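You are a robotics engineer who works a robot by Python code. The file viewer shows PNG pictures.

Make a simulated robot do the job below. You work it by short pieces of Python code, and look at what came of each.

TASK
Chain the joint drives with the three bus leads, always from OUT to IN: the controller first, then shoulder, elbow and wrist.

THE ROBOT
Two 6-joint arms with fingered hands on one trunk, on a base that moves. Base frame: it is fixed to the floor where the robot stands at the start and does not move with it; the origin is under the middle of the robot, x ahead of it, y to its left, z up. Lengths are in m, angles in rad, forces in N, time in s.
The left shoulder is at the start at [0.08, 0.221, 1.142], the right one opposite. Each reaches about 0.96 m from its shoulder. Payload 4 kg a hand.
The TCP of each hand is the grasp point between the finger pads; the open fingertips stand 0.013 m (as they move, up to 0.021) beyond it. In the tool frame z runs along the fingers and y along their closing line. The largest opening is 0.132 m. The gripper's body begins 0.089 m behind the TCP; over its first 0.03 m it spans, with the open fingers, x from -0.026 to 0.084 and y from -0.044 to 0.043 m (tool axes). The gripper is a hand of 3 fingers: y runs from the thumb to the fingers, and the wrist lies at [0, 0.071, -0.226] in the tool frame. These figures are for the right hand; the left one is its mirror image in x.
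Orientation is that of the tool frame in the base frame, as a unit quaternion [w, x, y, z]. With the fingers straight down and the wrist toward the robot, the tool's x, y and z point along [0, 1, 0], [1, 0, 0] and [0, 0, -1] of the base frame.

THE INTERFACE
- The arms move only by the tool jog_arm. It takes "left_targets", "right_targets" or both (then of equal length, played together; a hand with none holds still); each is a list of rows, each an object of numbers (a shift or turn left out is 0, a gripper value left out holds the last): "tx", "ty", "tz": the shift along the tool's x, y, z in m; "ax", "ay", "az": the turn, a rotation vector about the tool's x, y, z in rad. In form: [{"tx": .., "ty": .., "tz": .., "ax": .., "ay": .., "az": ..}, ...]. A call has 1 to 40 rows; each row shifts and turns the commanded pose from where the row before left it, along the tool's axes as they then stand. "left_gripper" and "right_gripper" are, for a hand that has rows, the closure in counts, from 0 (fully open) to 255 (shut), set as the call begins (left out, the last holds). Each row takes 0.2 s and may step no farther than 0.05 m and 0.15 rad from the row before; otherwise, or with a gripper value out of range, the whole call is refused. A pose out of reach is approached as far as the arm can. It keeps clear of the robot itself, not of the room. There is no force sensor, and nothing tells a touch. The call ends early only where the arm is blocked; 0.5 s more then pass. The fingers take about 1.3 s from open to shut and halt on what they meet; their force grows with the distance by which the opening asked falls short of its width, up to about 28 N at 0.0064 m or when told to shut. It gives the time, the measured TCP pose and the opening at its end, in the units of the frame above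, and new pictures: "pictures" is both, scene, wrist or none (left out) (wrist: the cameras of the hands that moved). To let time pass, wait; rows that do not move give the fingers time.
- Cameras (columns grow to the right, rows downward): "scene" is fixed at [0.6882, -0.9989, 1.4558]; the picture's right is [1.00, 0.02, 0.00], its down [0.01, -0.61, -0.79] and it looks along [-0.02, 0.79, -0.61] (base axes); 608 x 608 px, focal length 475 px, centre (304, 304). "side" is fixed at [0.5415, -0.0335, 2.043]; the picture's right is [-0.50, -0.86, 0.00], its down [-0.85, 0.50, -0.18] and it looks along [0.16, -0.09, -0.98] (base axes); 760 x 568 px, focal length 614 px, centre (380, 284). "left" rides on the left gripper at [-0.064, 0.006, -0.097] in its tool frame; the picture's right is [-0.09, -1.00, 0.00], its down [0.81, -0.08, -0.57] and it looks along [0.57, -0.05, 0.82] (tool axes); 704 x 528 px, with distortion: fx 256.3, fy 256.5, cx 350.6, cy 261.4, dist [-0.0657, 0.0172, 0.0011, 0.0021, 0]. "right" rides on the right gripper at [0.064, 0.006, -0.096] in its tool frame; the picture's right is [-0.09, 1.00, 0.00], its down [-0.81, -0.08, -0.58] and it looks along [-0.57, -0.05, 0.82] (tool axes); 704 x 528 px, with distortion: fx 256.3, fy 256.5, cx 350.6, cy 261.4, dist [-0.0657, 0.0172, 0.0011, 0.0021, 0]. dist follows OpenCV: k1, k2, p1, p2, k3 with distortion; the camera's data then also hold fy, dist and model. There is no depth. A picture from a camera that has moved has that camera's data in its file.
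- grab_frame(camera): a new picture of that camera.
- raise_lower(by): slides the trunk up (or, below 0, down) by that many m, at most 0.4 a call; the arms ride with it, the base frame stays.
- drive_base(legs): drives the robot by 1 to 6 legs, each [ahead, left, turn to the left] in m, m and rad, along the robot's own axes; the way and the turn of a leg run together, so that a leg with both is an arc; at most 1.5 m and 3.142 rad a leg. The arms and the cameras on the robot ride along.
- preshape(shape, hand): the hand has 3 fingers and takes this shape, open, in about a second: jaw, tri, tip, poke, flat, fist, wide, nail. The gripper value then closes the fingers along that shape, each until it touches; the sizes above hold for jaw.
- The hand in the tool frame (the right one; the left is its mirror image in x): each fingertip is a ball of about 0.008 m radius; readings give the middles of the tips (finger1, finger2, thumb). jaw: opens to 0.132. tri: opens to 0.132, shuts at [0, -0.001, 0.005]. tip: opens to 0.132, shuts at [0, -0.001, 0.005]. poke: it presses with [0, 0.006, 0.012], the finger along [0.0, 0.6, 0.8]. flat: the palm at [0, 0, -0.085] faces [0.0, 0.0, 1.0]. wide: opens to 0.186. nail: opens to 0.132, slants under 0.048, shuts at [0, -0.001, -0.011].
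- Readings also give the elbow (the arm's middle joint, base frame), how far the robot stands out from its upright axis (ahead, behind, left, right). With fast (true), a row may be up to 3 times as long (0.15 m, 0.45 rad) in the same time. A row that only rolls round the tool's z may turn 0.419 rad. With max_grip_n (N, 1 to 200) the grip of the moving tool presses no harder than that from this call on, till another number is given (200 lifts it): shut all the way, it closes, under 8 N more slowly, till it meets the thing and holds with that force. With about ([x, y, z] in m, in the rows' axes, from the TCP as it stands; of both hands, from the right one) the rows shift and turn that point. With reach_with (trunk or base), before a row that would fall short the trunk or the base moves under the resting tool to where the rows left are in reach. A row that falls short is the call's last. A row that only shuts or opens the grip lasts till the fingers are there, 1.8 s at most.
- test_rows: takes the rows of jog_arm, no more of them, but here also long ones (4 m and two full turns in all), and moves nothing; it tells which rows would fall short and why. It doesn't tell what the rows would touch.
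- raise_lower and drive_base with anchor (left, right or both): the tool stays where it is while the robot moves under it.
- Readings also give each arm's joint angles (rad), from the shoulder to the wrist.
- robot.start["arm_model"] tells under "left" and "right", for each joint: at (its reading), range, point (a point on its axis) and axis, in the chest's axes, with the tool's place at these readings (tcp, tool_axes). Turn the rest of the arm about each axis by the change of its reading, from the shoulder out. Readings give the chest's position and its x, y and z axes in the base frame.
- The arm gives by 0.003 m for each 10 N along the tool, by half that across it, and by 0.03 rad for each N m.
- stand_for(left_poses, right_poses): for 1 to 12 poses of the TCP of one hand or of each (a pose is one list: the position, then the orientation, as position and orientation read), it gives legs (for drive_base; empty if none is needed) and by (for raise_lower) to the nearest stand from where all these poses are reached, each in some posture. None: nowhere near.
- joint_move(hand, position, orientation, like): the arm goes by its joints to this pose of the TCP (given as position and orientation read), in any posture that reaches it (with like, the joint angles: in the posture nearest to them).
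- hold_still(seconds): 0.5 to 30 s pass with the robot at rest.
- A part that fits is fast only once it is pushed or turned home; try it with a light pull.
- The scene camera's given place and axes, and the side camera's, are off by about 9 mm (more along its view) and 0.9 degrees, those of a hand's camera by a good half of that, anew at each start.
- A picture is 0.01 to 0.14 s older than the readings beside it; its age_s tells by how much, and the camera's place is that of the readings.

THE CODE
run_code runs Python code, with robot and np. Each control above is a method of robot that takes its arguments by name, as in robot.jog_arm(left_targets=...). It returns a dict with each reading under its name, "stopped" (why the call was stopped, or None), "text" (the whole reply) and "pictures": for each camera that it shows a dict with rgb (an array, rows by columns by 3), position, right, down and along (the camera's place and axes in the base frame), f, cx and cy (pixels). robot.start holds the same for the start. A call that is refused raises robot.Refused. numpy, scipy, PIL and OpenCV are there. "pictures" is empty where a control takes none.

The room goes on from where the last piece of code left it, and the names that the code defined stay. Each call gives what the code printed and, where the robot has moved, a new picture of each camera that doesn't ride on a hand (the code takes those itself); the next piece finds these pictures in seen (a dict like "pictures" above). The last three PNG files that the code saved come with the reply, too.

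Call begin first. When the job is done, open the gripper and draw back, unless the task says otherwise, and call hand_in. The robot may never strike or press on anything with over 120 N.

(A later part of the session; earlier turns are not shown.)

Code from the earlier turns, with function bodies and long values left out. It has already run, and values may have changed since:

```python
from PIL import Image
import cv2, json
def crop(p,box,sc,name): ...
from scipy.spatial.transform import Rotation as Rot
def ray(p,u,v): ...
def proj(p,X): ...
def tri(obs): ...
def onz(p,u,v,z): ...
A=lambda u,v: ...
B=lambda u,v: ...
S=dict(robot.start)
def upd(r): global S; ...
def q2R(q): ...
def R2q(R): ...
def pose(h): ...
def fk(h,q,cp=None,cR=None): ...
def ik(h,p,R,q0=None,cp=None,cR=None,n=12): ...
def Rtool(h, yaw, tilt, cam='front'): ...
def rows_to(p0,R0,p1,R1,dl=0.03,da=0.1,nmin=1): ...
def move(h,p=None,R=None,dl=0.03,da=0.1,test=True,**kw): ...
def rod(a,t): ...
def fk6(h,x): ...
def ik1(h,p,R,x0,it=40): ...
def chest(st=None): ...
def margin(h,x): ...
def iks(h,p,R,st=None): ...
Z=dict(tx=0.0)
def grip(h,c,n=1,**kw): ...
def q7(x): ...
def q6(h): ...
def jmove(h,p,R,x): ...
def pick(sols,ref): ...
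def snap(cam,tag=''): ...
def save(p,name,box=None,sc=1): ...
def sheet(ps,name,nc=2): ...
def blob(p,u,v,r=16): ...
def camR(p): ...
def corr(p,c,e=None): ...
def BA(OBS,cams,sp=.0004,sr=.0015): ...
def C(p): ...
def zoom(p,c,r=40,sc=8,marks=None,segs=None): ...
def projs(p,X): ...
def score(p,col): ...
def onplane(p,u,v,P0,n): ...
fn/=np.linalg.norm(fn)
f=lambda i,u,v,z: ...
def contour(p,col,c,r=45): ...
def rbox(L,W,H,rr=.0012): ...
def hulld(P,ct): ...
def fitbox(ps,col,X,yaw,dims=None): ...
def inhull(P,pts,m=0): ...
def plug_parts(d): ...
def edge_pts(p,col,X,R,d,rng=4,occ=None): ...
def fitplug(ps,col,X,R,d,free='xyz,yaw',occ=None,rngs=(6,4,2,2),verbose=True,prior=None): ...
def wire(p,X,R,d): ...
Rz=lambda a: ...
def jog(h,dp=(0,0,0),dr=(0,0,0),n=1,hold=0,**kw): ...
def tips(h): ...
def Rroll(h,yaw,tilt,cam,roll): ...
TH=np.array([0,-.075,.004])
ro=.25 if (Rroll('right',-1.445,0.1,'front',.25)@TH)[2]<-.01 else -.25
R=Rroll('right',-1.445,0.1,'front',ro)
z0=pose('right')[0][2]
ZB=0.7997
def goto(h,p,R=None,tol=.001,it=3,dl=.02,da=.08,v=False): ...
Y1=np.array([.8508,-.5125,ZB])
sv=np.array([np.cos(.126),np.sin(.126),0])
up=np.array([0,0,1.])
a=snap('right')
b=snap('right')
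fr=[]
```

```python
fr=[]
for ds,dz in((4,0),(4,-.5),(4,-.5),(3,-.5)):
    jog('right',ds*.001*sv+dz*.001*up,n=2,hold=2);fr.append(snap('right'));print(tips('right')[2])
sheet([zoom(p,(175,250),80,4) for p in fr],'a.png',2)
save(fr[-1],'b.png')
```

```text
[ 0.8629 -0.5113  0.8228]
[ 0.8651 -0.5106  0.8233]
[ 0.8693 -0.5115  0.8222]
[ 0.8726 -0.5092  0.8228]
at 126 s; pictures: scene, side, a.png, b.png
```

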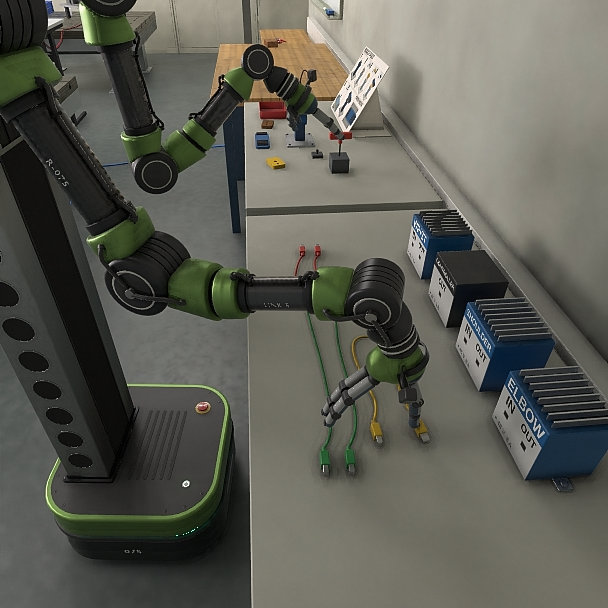

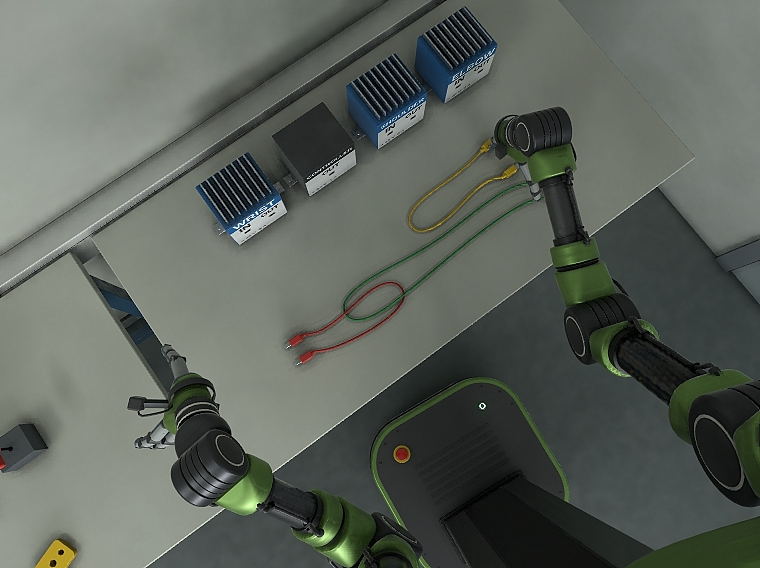

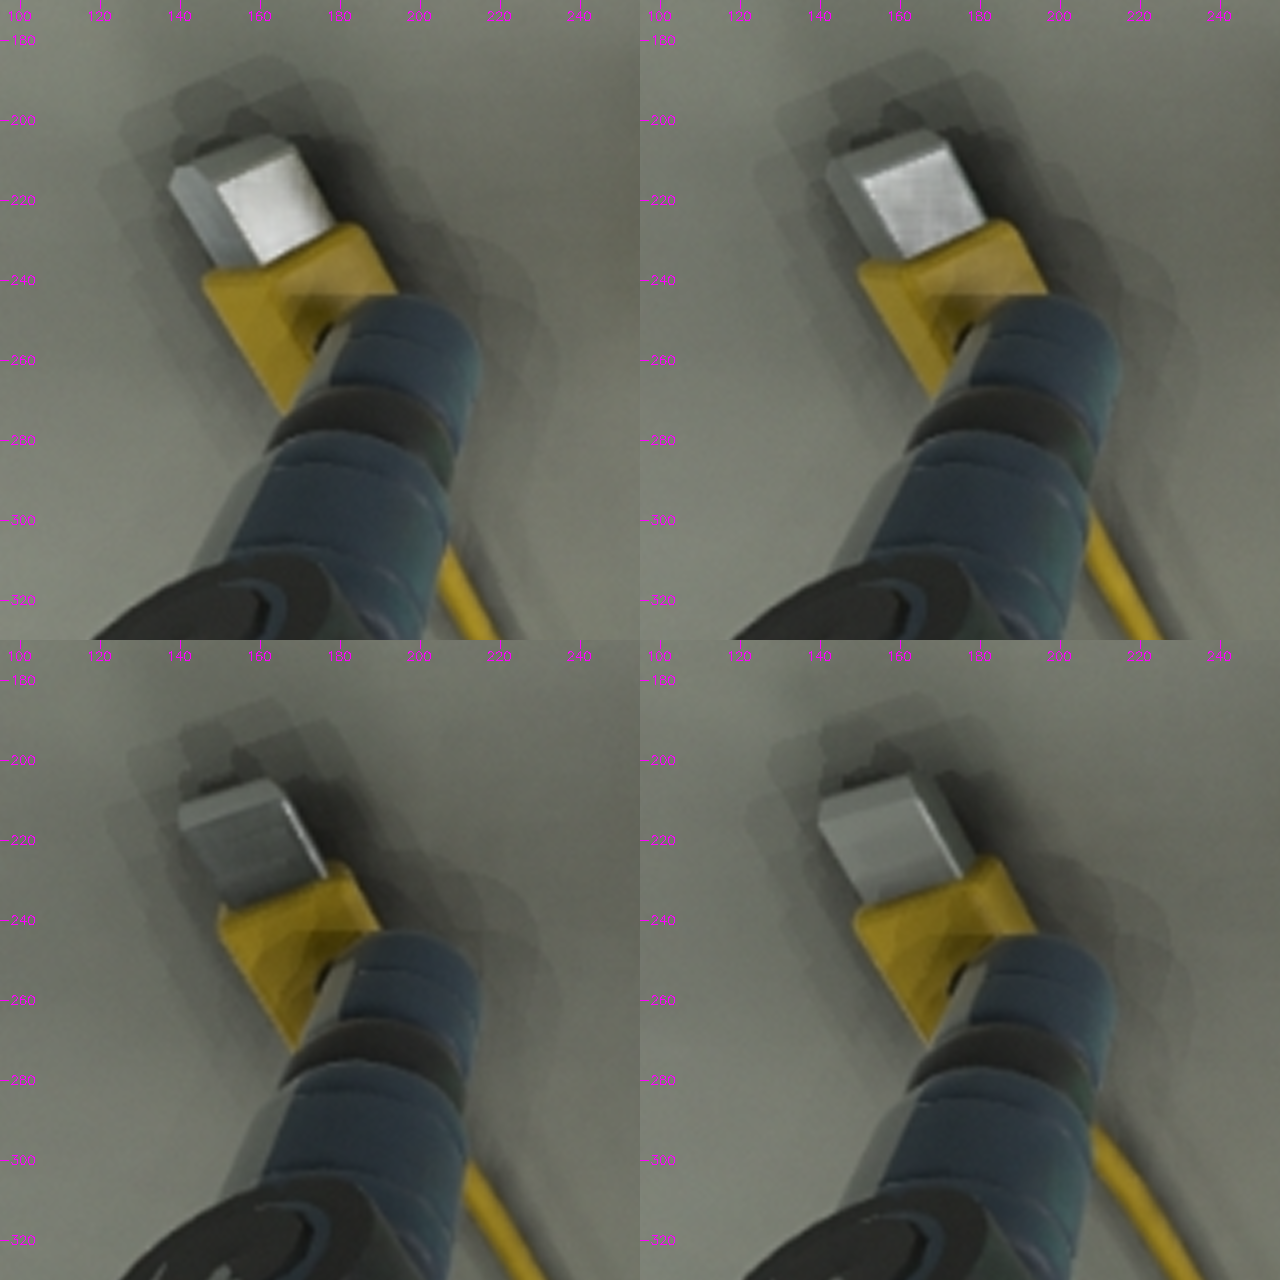

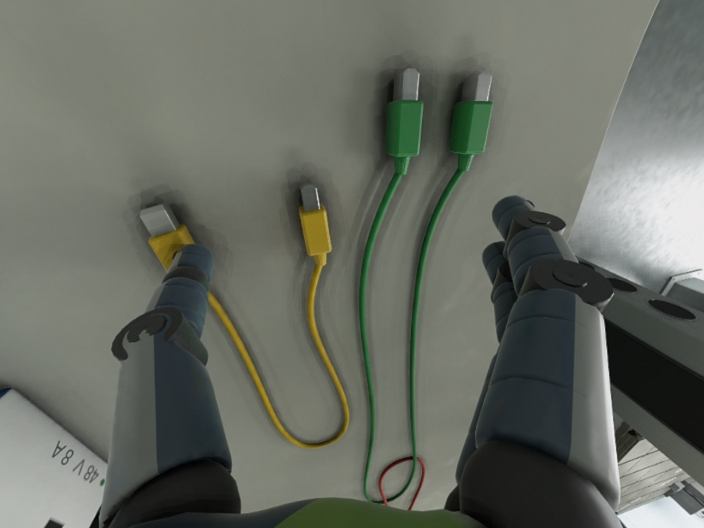

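```python
fr=[]
for dz in(3,5,25):
    jog('right',dz*.001*up,n=2,hold=2);fr.append(snap('right'))
jog('right',.05*sv,n=3,hold=2);upd(robot.hold_still(seconds=3));fr.append(snap('right'))
sheet([zoom(p,(175,250),80,4) for p in fr[:3]]+[zoom(fr[3],(270,230),80,4)],'a.png',2)
save(fr[-1],'b.png')
```

```text
at 133 s; pictures: scene, side, a.png, b.png
```

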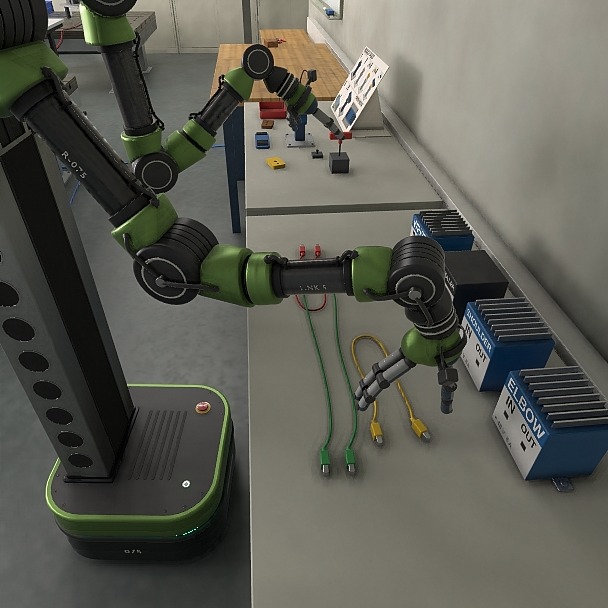

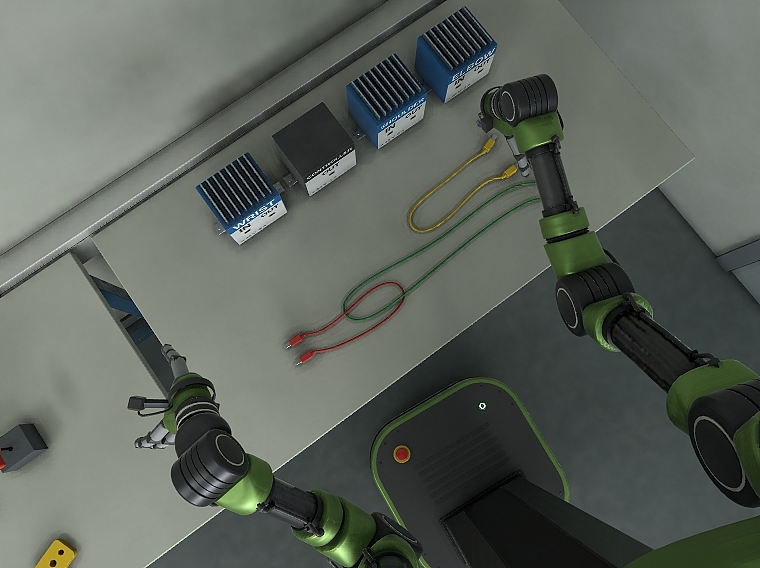

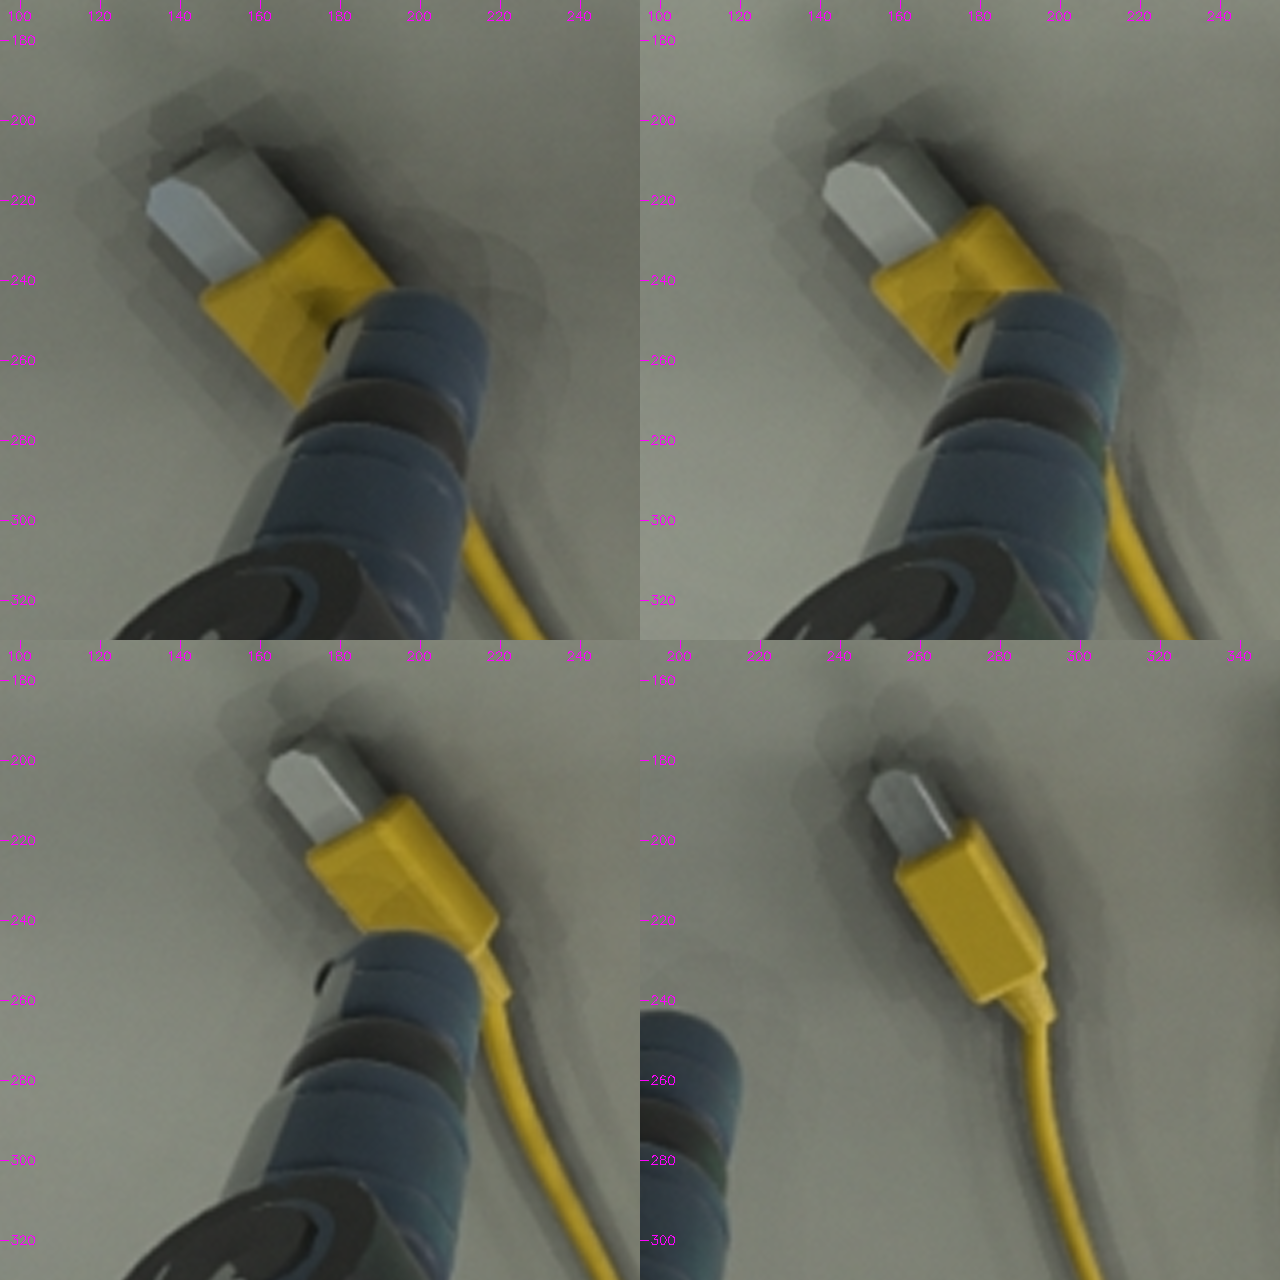

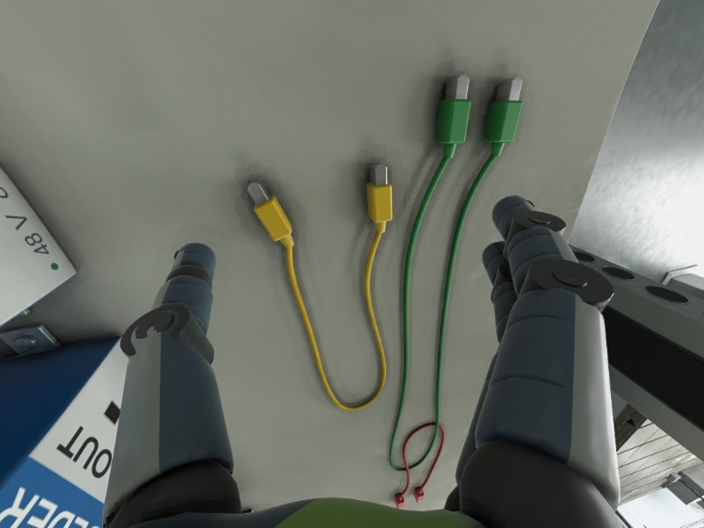

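```python
p=C(fr[-1]);DU=[.025,.0135,.016];DF=[.025,.016,.0135]
X=onz(p,272,218,ZB+.008)
X,Rp,d=fitplug([p],'y',X,Rz(-1.15),DU,'xy,yaw,dim')
X,Rp,d=fitplug([p],'y',X,Rp,DU,'xy,yaw')
fitplug([p],'y',onz(p,380,202,ZB+.008),Rz(-1.45),DU,'xy,yaw,dim')
fitplug([p],'g',onz(p,502,121,ZB+.008),Rz(-1.5),DU,'xy,yaw,dim')
fitplug([p],'g',onz(p,452,121,ZB+.008),Rz(-1.5),DU,'xy,yaw,dim')
sv=-Rp[:,1];print(sv)
Y1=X*[1,1,0]+ZB*up
goto('right',Y1-.020*sv+.036*up-R@TH,R)
goto('right',Y1-.020*sv+.016*up-R@TH,R,dl=.005,v=True)
fr=[]
for ds,dz in((6,0),(8,5),(8,2),(8,0),(4,-.5),(4,-.5)):
    jog('right',ds*.001*sv+dz*.001*up,n=4,hold=2);fr.append(snap('right'));print(tips('right')[2])
sheet([zoom(p,(215,240),60,4) for p in fr],'a.png',3)
```

```text
X [ 0.8835 -0.5089  0.8077] ypr [-1.1443  0.      0.    ] d [0.0254 0.0136 0.0155] n 87 med 0.06
X [ 0.8835 -0.5089  0.8077] ypr [-1.142  0.     0.   ] d [0.025  0.0135 0.016 ] n 85 med 0.04
X [ 0.8098 -0.5175  0.8077] ypr [-1.4425  0.      0.    ] d [0.0253 0.0135 0.0163] n 80 med 0.06
X [ 0.7221 -0.5733  0.8077] ypr [-1.5212  0.      0.    ] d [0.0258 0.0133 0.0162] n 124 med 0.08
X [ 0.7621 -0.5709  0.8077] ypr [-1.5202  0.      0.    ] d [0.0258 0.0145 0.0151] n 126 med 0.08
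[-0.9095 -0.4157 -0.    ]
right at [ 0.8308 -0.5088  0.8381] err [ 0.0003  0.0004 -0.    ] q [0.222, 0.41, 0.0, 1.302, 0.082, -1.258, 2.745]
[ 0.8976 -0.5022  0.8144]
[ 0.8894 -0.5059  0.8177]
[ 0.8822 -0.5086  0.8211]
[ 0.8747 -0.5124  0.8215]
[ 0.8718 -0.5148  0.8206]
[ 0.8681 -0.5161  0.8216]
at 146 s; pictures: scene, side, a.png
```

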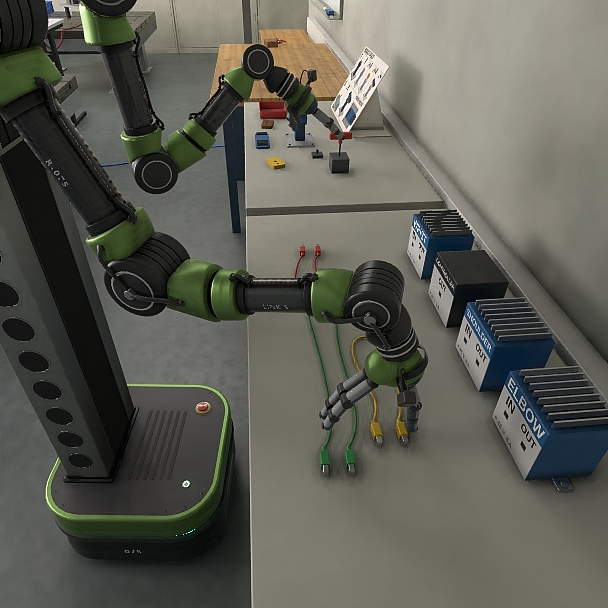

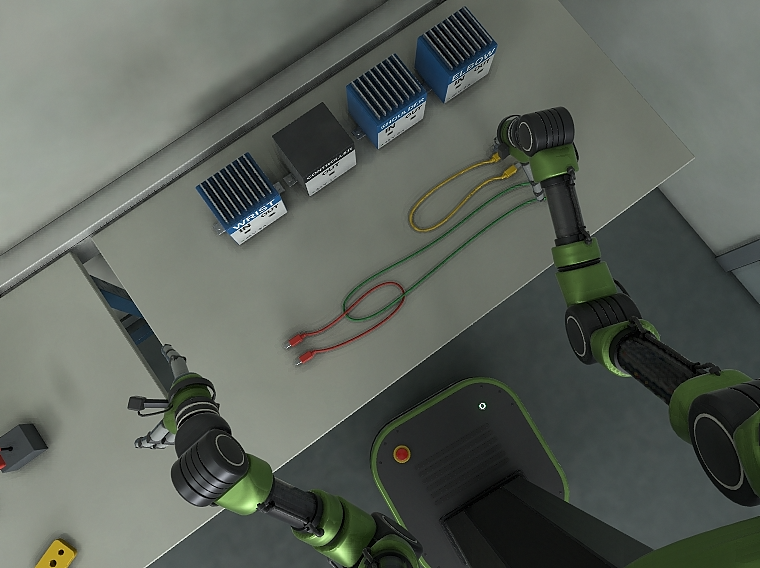

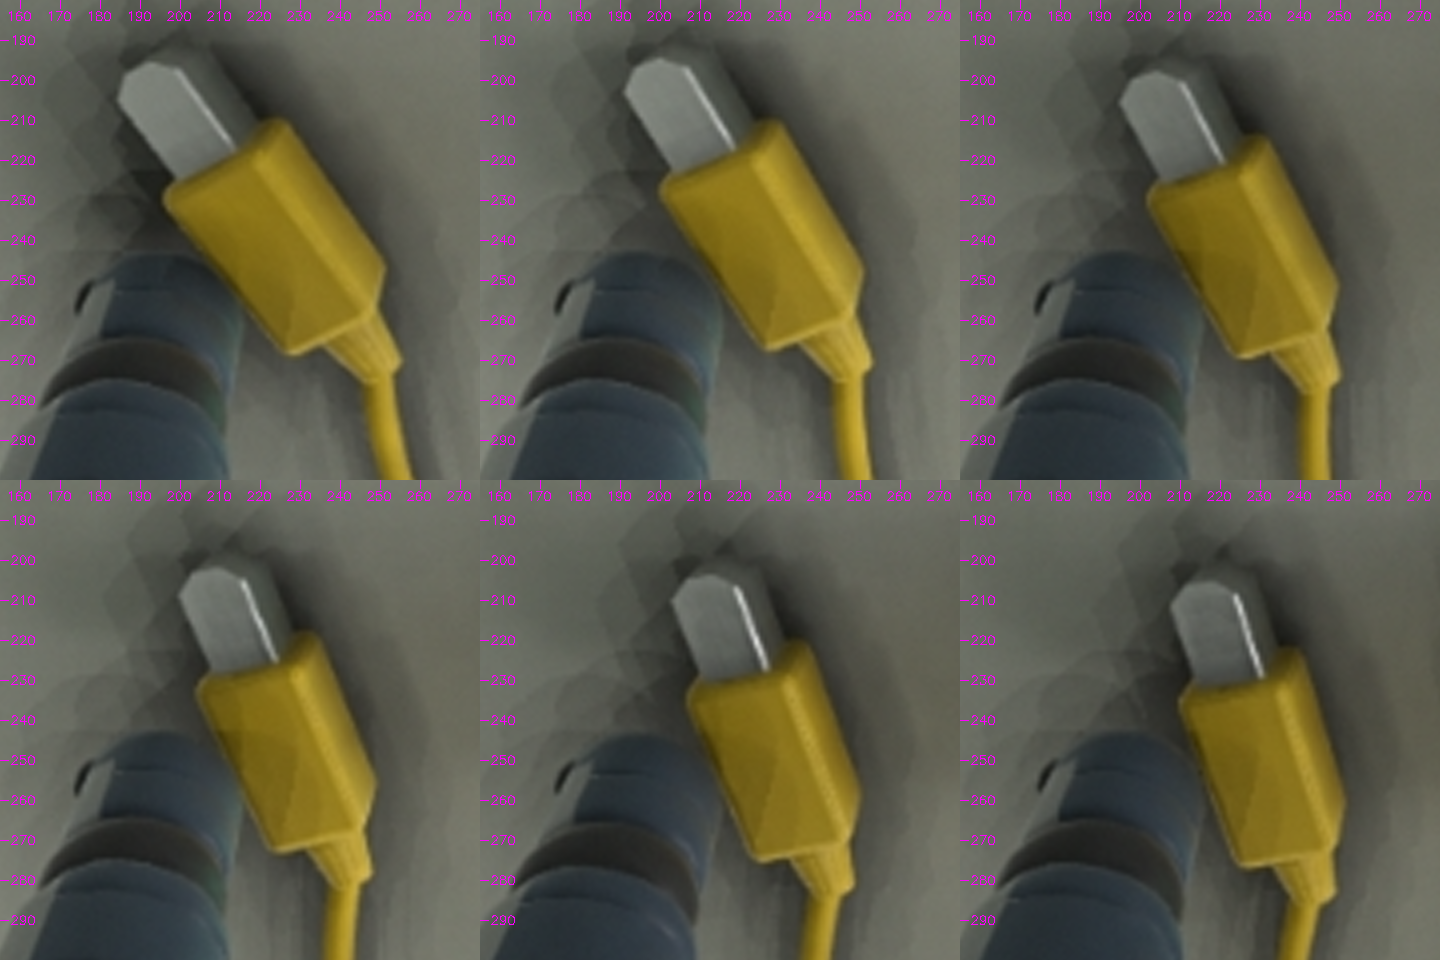

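```python
DU=[.0255,.0135,.016];DF=[.0255,.016,.0135]
jog('right',.03*up+.0*sv,n=2,hold=2);jog('right',-.03*sv,n=2,hold=3)
p=C(snap('right'))
X,Rp,d=fitplug([p],'y',[.853,-.515,ZB+.008],Rz(-1.45),DU,'xy,yaw',rngs=(10,6,3,2))
sv=-Rp[:,1];Y1=X*[1,1,0]+ZB*up
goto('right',Y1+.002*sv+.032*up-R@TH,R)
goto('right',Y1+.002*sv+.0225*up-R@TH,R,dl=.003,it=1,v=True)
fr=[snap('right')]
for ds,dz in((5,0),(5,0),(5,-.5),(4,-1),(3,-1)):
    jog('right',ds*.001*sv+dz*.001*up,n=3,hold=2);fr.append(snap('right'));print(tips('right')[2])
sheet([zoom(p,(205,240),60,4) for p in fr],'a.png',3)
```

```text
X [ 0.8528 -0.5155  0.8077] ypr [-1.4461  0.      0.    ] d [0.0255 0.0135 0.016 ] n 91 med 0.25
right at [ 0.7778 -0.5253  0.8463] err [-0.0019 -0.0009  0.0017] q [0.278, 0.276, 0.0, 1.524, 0.105, -1.344, 2.688]
[ 0.8466 -0.5166  0.8245]
[ 0.8396 -0.5167  0.8249]
[ 0.8343 -0.5175  0.8248]
[ 0.8329 -0.5191  0.8208]
[ 0.8292 -0.5194  0.8214]
at 158 s; pictures: scene, side, a.png
```

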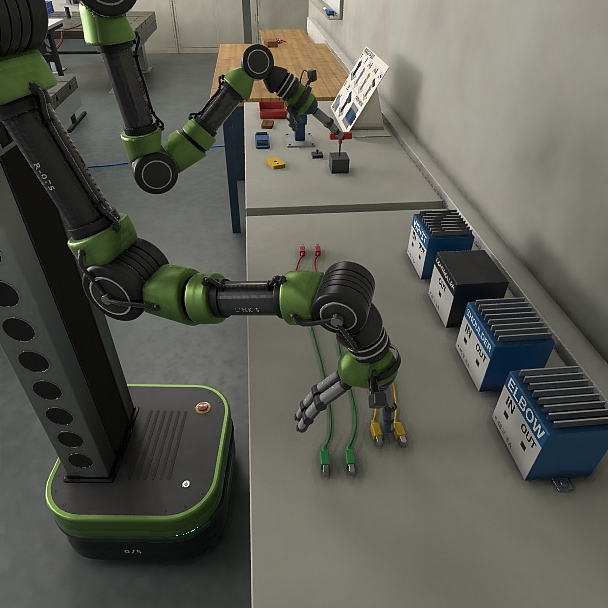

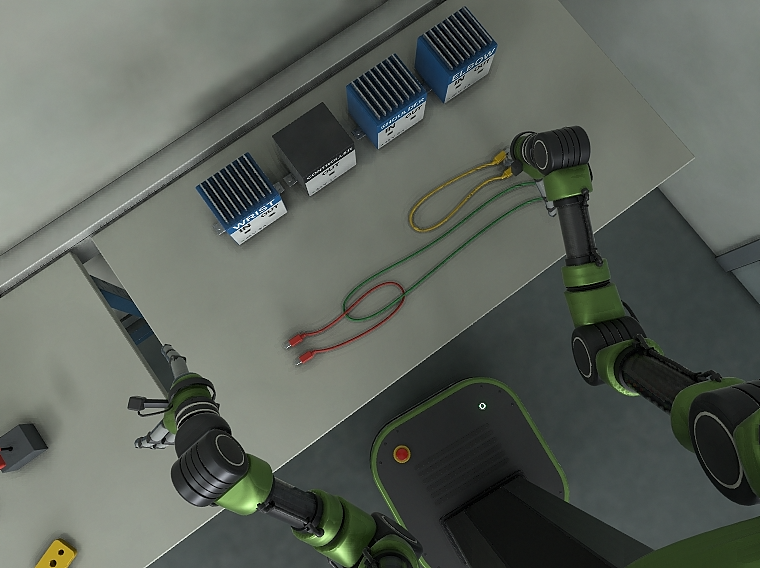

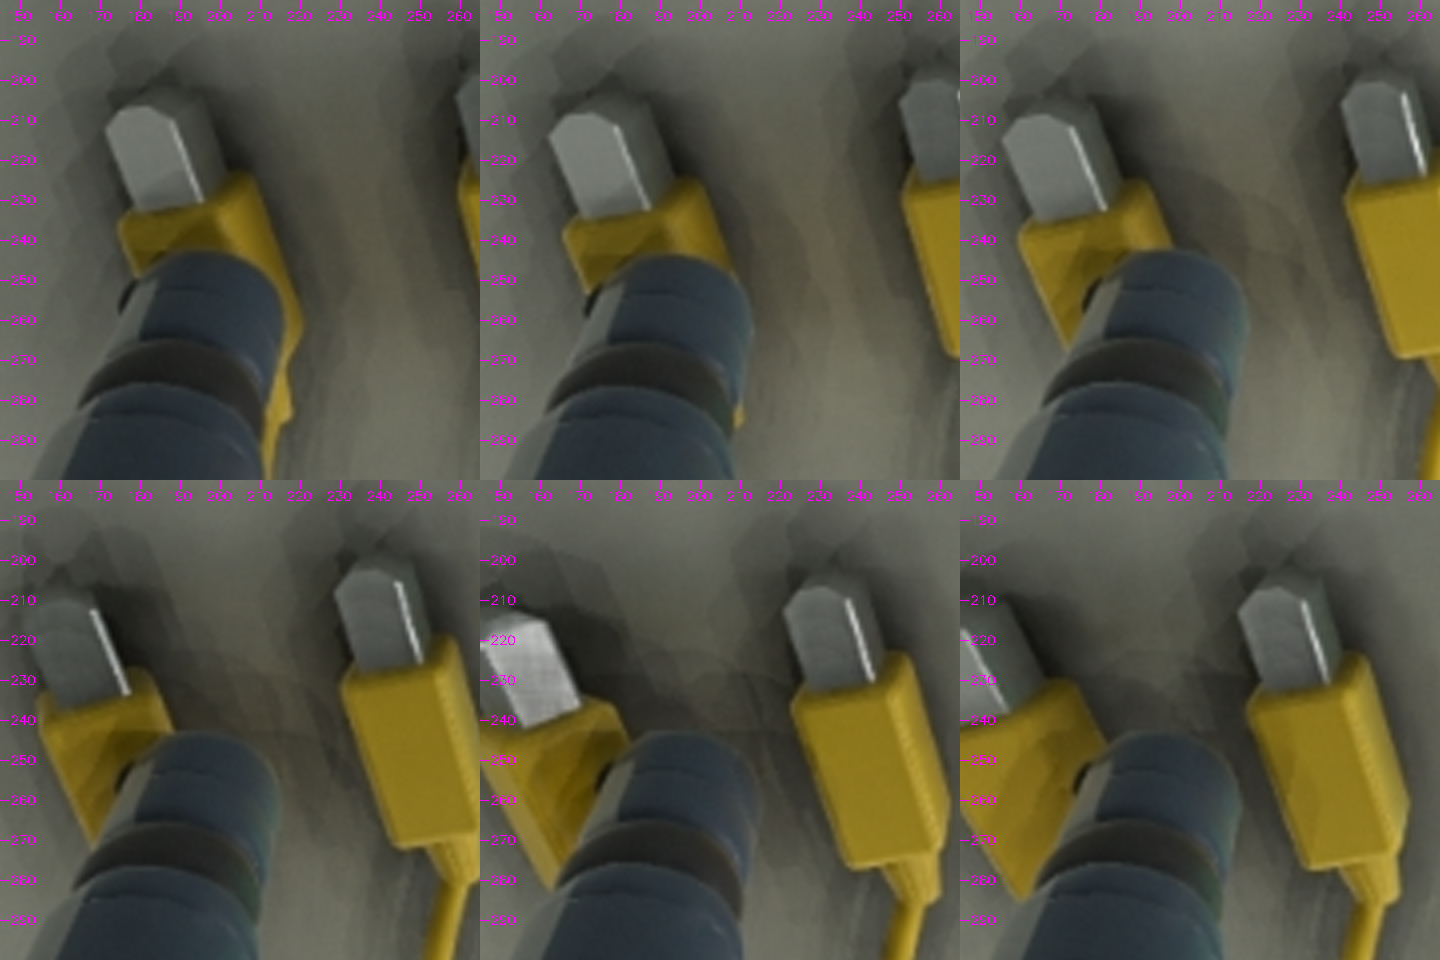

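```python
jog('right',.06*up,n=3,hold=2)
move('right',[.78,-.50,.98],Rtool('right',-1.45,0.0))
grip('right',222);upd(robot.hold_still(seconds=.5))
p=C(snap('right'));print(S['right_grip_width'],S['right_fingertips'])
save(p,'a.png',sc=2)
def totool(p):
    q=dict(p);R=p['R'];q['position']=R.T@(p['position']-p['tcp'])
    for k in('right','down','along'):q[k]=R.T@p[k]
    return q
pt=totool(p);print(pt['position'])
# draw a tool-frame grid on the plane x=0
im=cv2.resize(p['rgb'],None,fx=2,fy=2,interpolation=cv2.INTER_CUBIC)
for y in np.arange(-.07,.071,.01):
    P=projs(pt,[[0,y,z] for z in np.arange(-.09,.021,.005)])*2+.5
    cv2.polylines(im,[P.astype(np.int32)],False,(255,0,0) if abs(abs(y)-.05)<.001 or abs(y)<.001 else (255,255,0),1)
for z in np.arange(-.09,.021,.01):
    P=projs(pt,[[0,y,z] for y in np.arange(-.07,.071,.005)])*2+.5
    cv2.polylines(im,[P.astype(np.int32)],False,(255,0,0) if abs(z+.05)<.001 or abs(z)<.001 else (255,255,0),1)
Image.fromarray(im).save('a.png')
sp=snap('scene');sheet([zoom(sp,proj(sp,pose('right')[0]+.08*up),80,7)],'b.png',1)
```

```text
right at [ 0.778  -0.4998  0.9796] err [-0.002   0.0002 -0.0004] rot err 0.0005 q [0.321, 0.253, 0.0, 1.936, 0.276, -1.539, 2.789] w 0.1316
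0.0168 [[0.0121, 0.0165, 0.0054], [-0.0125, 0.017, 0.0055], [-0.0002, -0.018, 0.0042]]
[ 0.0633  0.007  -0.0973]
at 163 s; pictures: scene, side, a.png, b.png
```

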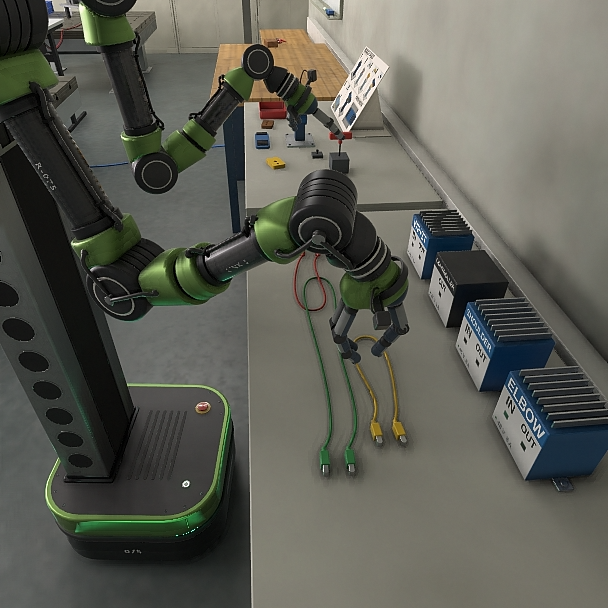

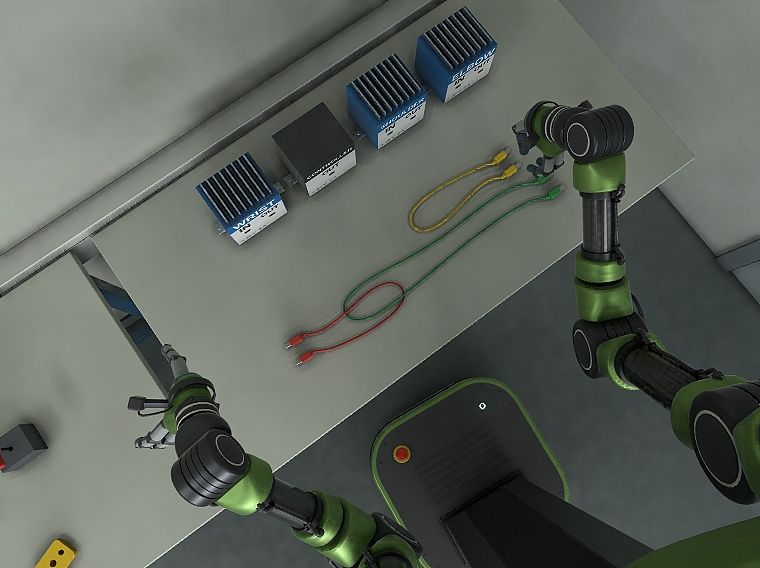

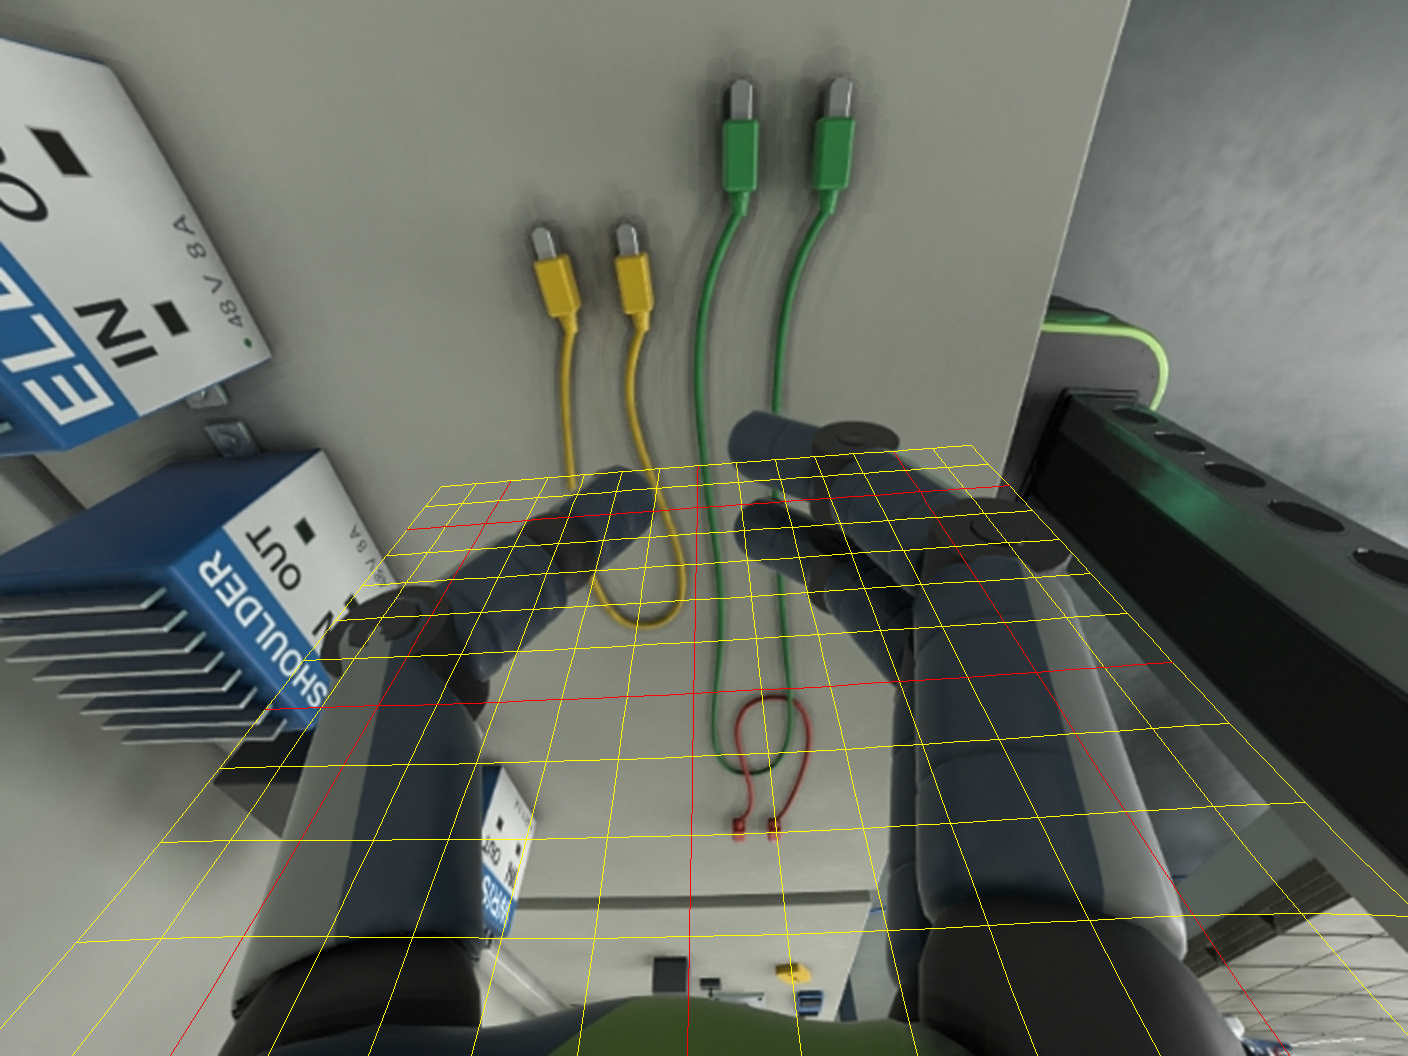

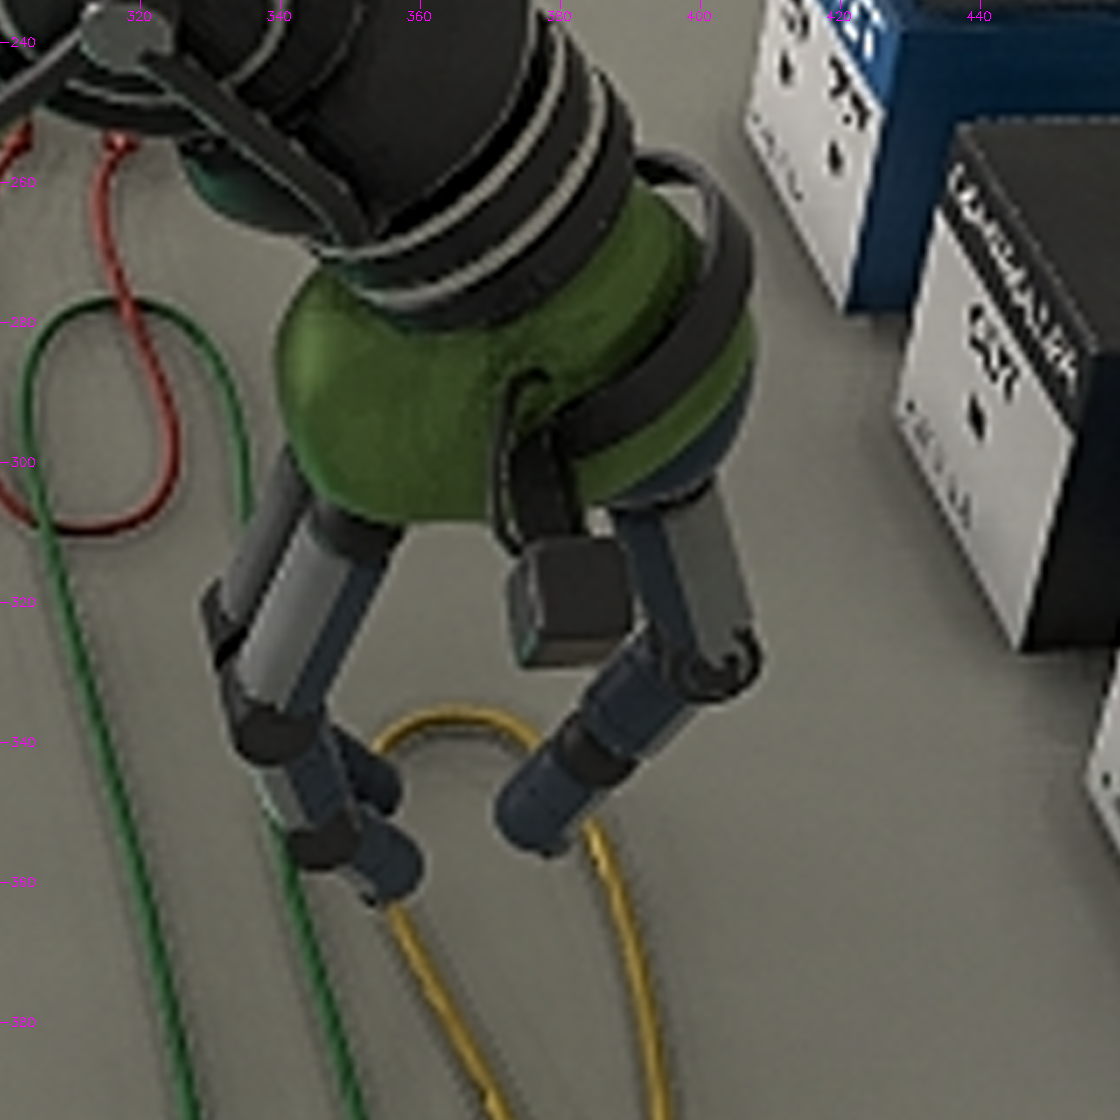

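```python
X,Rp,d=fitplug([p],'y',[.81,-.5175,ZB+.008],Rz(-1.445),DU,'xy,yaw')
grip('right',0)
sv=-Rp[:,1];Y2=X*[1,1,0]+ZB*up
goto('right',Y2-.020*sv+.04*up-R@TH,R)
goto('right',Y2-.020*sv+.0145*up-R@TH,R,dl=.005,v=True)
fr=[]
for ds,dz in((6,0),(6,5),(6,3),(6,1),(6,0),(5,-1)):
    jog('right',ds*.001*sv+dz*.001*up,n=3,hold=2);fr.append(snap('right'));print(tips('right')[2])
sheet([zoom(p,(215,240),60,4) for p in fr],'a.png',3)
```

```text
X [ 0.8106 -0.5173  0.8077] ypr [-1.4392  0.      0.    ] d [0.0255 0.0135 0.016 ] n 60 med 0.04
right at [ 0.7588 -0.5236  0.8369] err [-0.0004 -0.0003  0.0003] q [0.286, 0.223, 0.0, 1.567, 0.106, -1.342, 2.688]
[ 0.8264 -0.5151  0.8123]
[ 0.8192 -0.5179  0.8195]
[ 0.813  -0.5178  0.8221]
[ 0.8055 -0.52    0.8223]
[ 0.8017 -0.5204  0.8239]
[ 0.7959 -0.5184  0.8236]
at 178 s; pictures: scene, side, a.png
```

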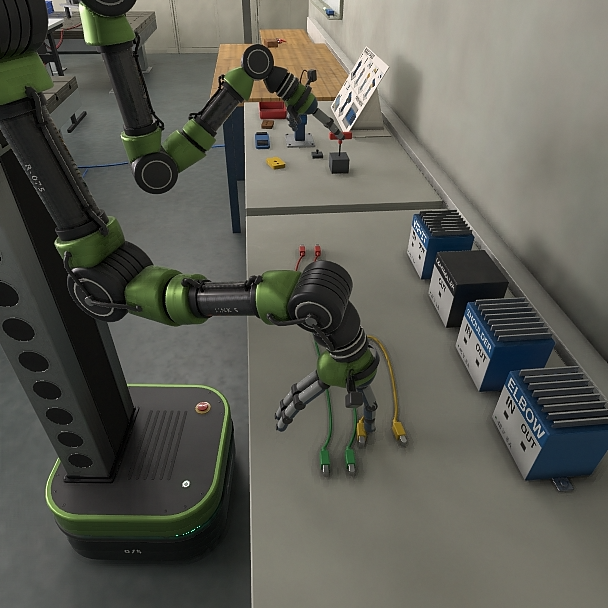

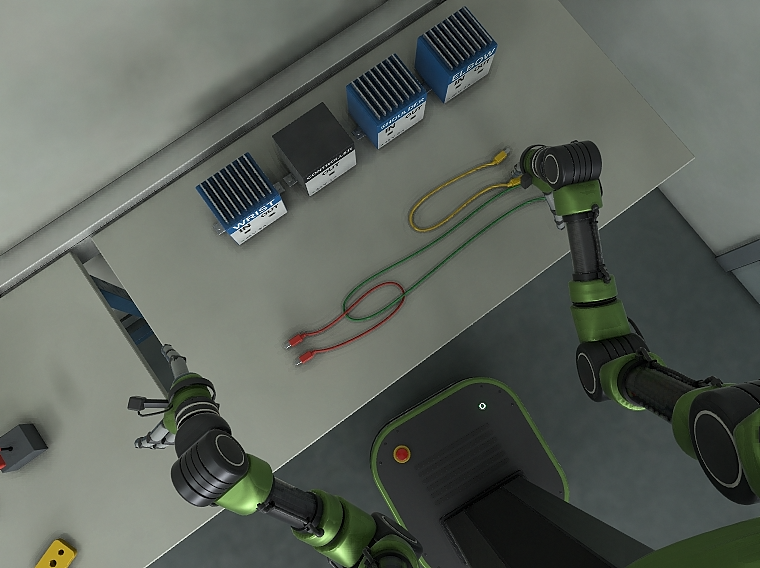

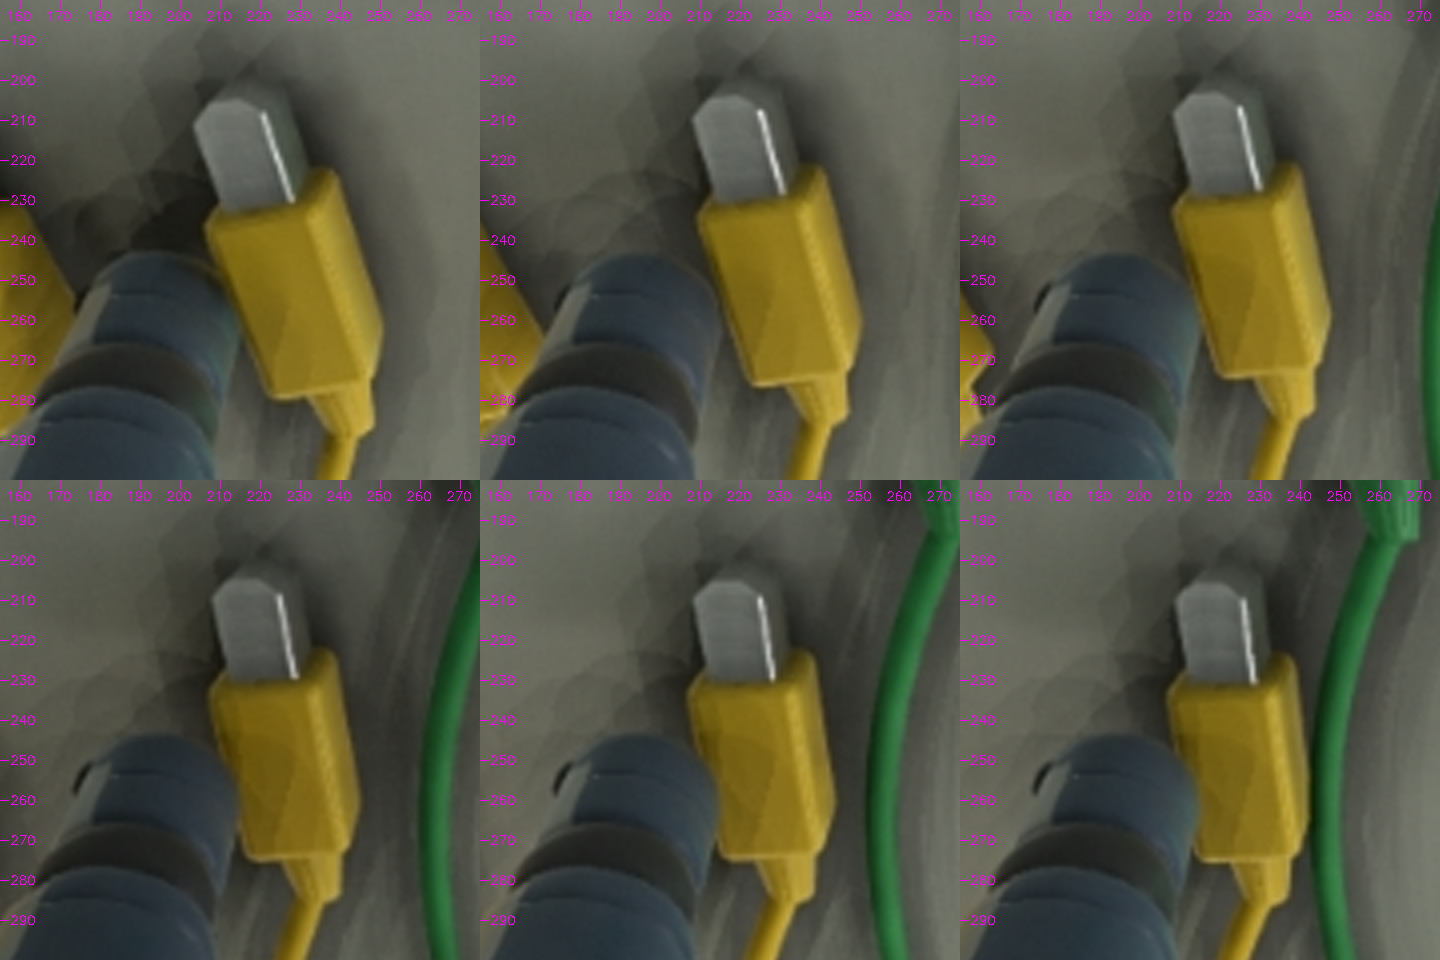

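```python
jog('right',.10*up,n=4,hold=2)
FY=np.arctan2(-fn[1],-fn[0]);print(FY)
def Rg(h,yaw,tilt,roll):
    # camera toward the cable; roll>0: thumb goes down
    s_=1 if h=='right' else -1
    return Rroll(h,yaw,tilt,'back',s_*roll)
for ro in(-.38,1.19):
    Rr=Rg('right',FY,.2,ro);print(ro,'thumb',Rr@[0,-.015,0],'wrist',Rr@[0,.071,-.226],'cam',Rr@[.063,.007,-.097])
T=[('R1',[.72,.05,.815],1.65,-.38),('R2',[.68,.05,.815],1.65,-.38),('cOUT',[.955,-.19,.845],FY,1.19),('sIN',[.97,-.34,.845],FY,1.19),('sOUT',[.975,-.40,.845],FY,1.19),('eIN',[.99,-.52,.845],FY,1.19),('eOUT',[.995,-.58,.845],FY,1.19),('wIN',[.93,.02,.845],FY,1.19),('Y1',[.85,-.51,.815],-1.44,-.38),('G1',[.76,-.57,.815],-1.52,-.38)]
for st in([.217,-.155,0,1.39],[.27,-.05,.0,1.39],[.3,.05,0,1.5]):
    print(st)
    for nm,P,y,ro in T: print('  ',nm,[np.round(x,2).tolist() for x in iks('right',P,Rg('right',y,.2,ro),st)])
```

```text
0.1071388568069436
-0.38 thumb [ 0.0015 -0.0139  0.0056] wrist [-0.0605  0.1424  0.1794] cam [-0.0845  0.0282  0.0741]
1.19 thumb [ 0.0006 -0.0055 -0.0139] wrist [-0.0255 -0.183   0.1482] cam [-0.0726 -0.0823  0.0372]
[0.217, -0.155, 0, 1.39]
   R1 [[-0.92, 0.23, 1.33, -0.88, -0.8, -1.88], [-0.92, 0.23, 1.33, 2.26, 0.8, 1.26]]
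   R2 [[-0.99, 0.17, 1.42, -0.91, -0.87, -1.84], [-0.99, 0.17, 1.42, 2.24, 0.87, 1.3]]
   cOUT []
   sIN []
   sOUT []
   eIN []
   eOUT []
   wIN []
   Y1 []
   G1 []
[0.27, -0.05, 0.0, 1.39]
   R1 [[-0.86, -0.08, 1.71, -0.79, -0.79, -2.0], [-0.86, -0.08, 1.71, 2.35, 0.79, 1.14]]
   R2 [[-0.95, -0.15, 1.77, -0.86, -0.86, -1.91], [-0.95, -0.15, 1.77, 2.28, 0.86, 1.23]]
   cOUT [[0.17, 0.73, 0.52, 0.53, -1.27, -1.85], [0.17, 0.73, 0.52, -2.61, 1.27, 1.29]]
   sIN []
   sOUT []
   eIN []
   eOUT []
   wIN [[-0.19, 0.59, 0.77, 0.5, -1.19, -1.46], [-0.19, 0.59, 0.77, -2.65, 1.2, 1.68]]
   Y1 []
   G1 []
[0.3, 0.05, 0, 1.5]
   R1 [[-0.69, -0.26, 1.54, -1.06, -0.45, -1.7], [-0.69, -0.26, 1.54, 2.08, 0.45, 1.44]]
   R2 [[-0.81, -0.33, 1.59, -1.15, -0.54, -1.57], [-0.81, -0.33, 1.59, 1.99, 0.54, 1.57]]
   cOUT []
   sIN []
   sOUT []
   eIN []
   eOUT []
   wIN []
   Y1 []
   G1 []
at 180 s; pictures: scene, side
```

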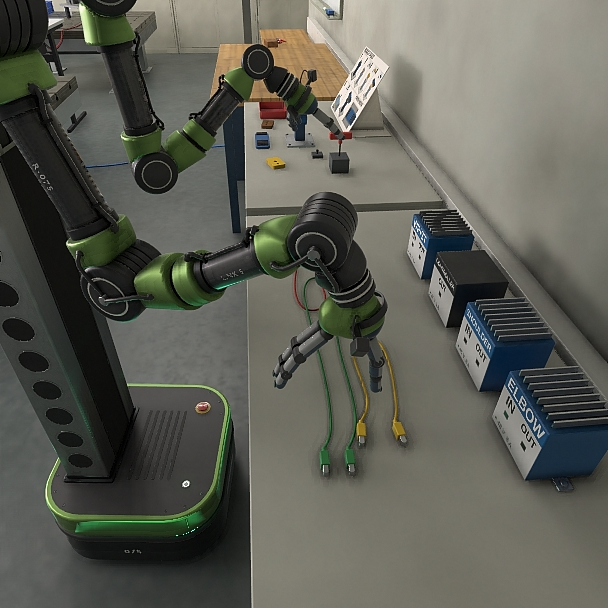

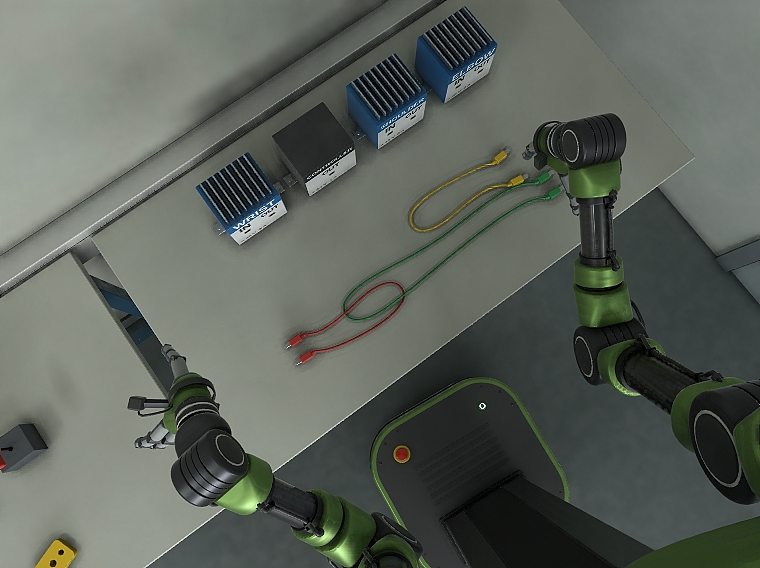

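```python
move('right',[.78,-.50,1.0],Rtool('right',-0.9,.6))
r=upd(robot.drive_base(legs=[[-0.45,0,0]]))
a=snap('right');b=snap('left');sheet([a,b],'a.png')
print(S['robot x, y, heading'],S['right_position'],S['left_position'])
```

```text
right at [ 0.7786 -0.5007  1.002 ] err [-0.0014 -0.0007  0.002 ] rot err 0.0041 q [0.208, 0.042, 0.0, 2.157, 0.229, -1.339, 2.091] w 0.1318
[-0.2342, -0.1557, 0.017] [0.332, -0.4963, 1.0021] [0.2578, 0.2719, 1.05]
at 185 s; pictures: scene, side, a.png
```

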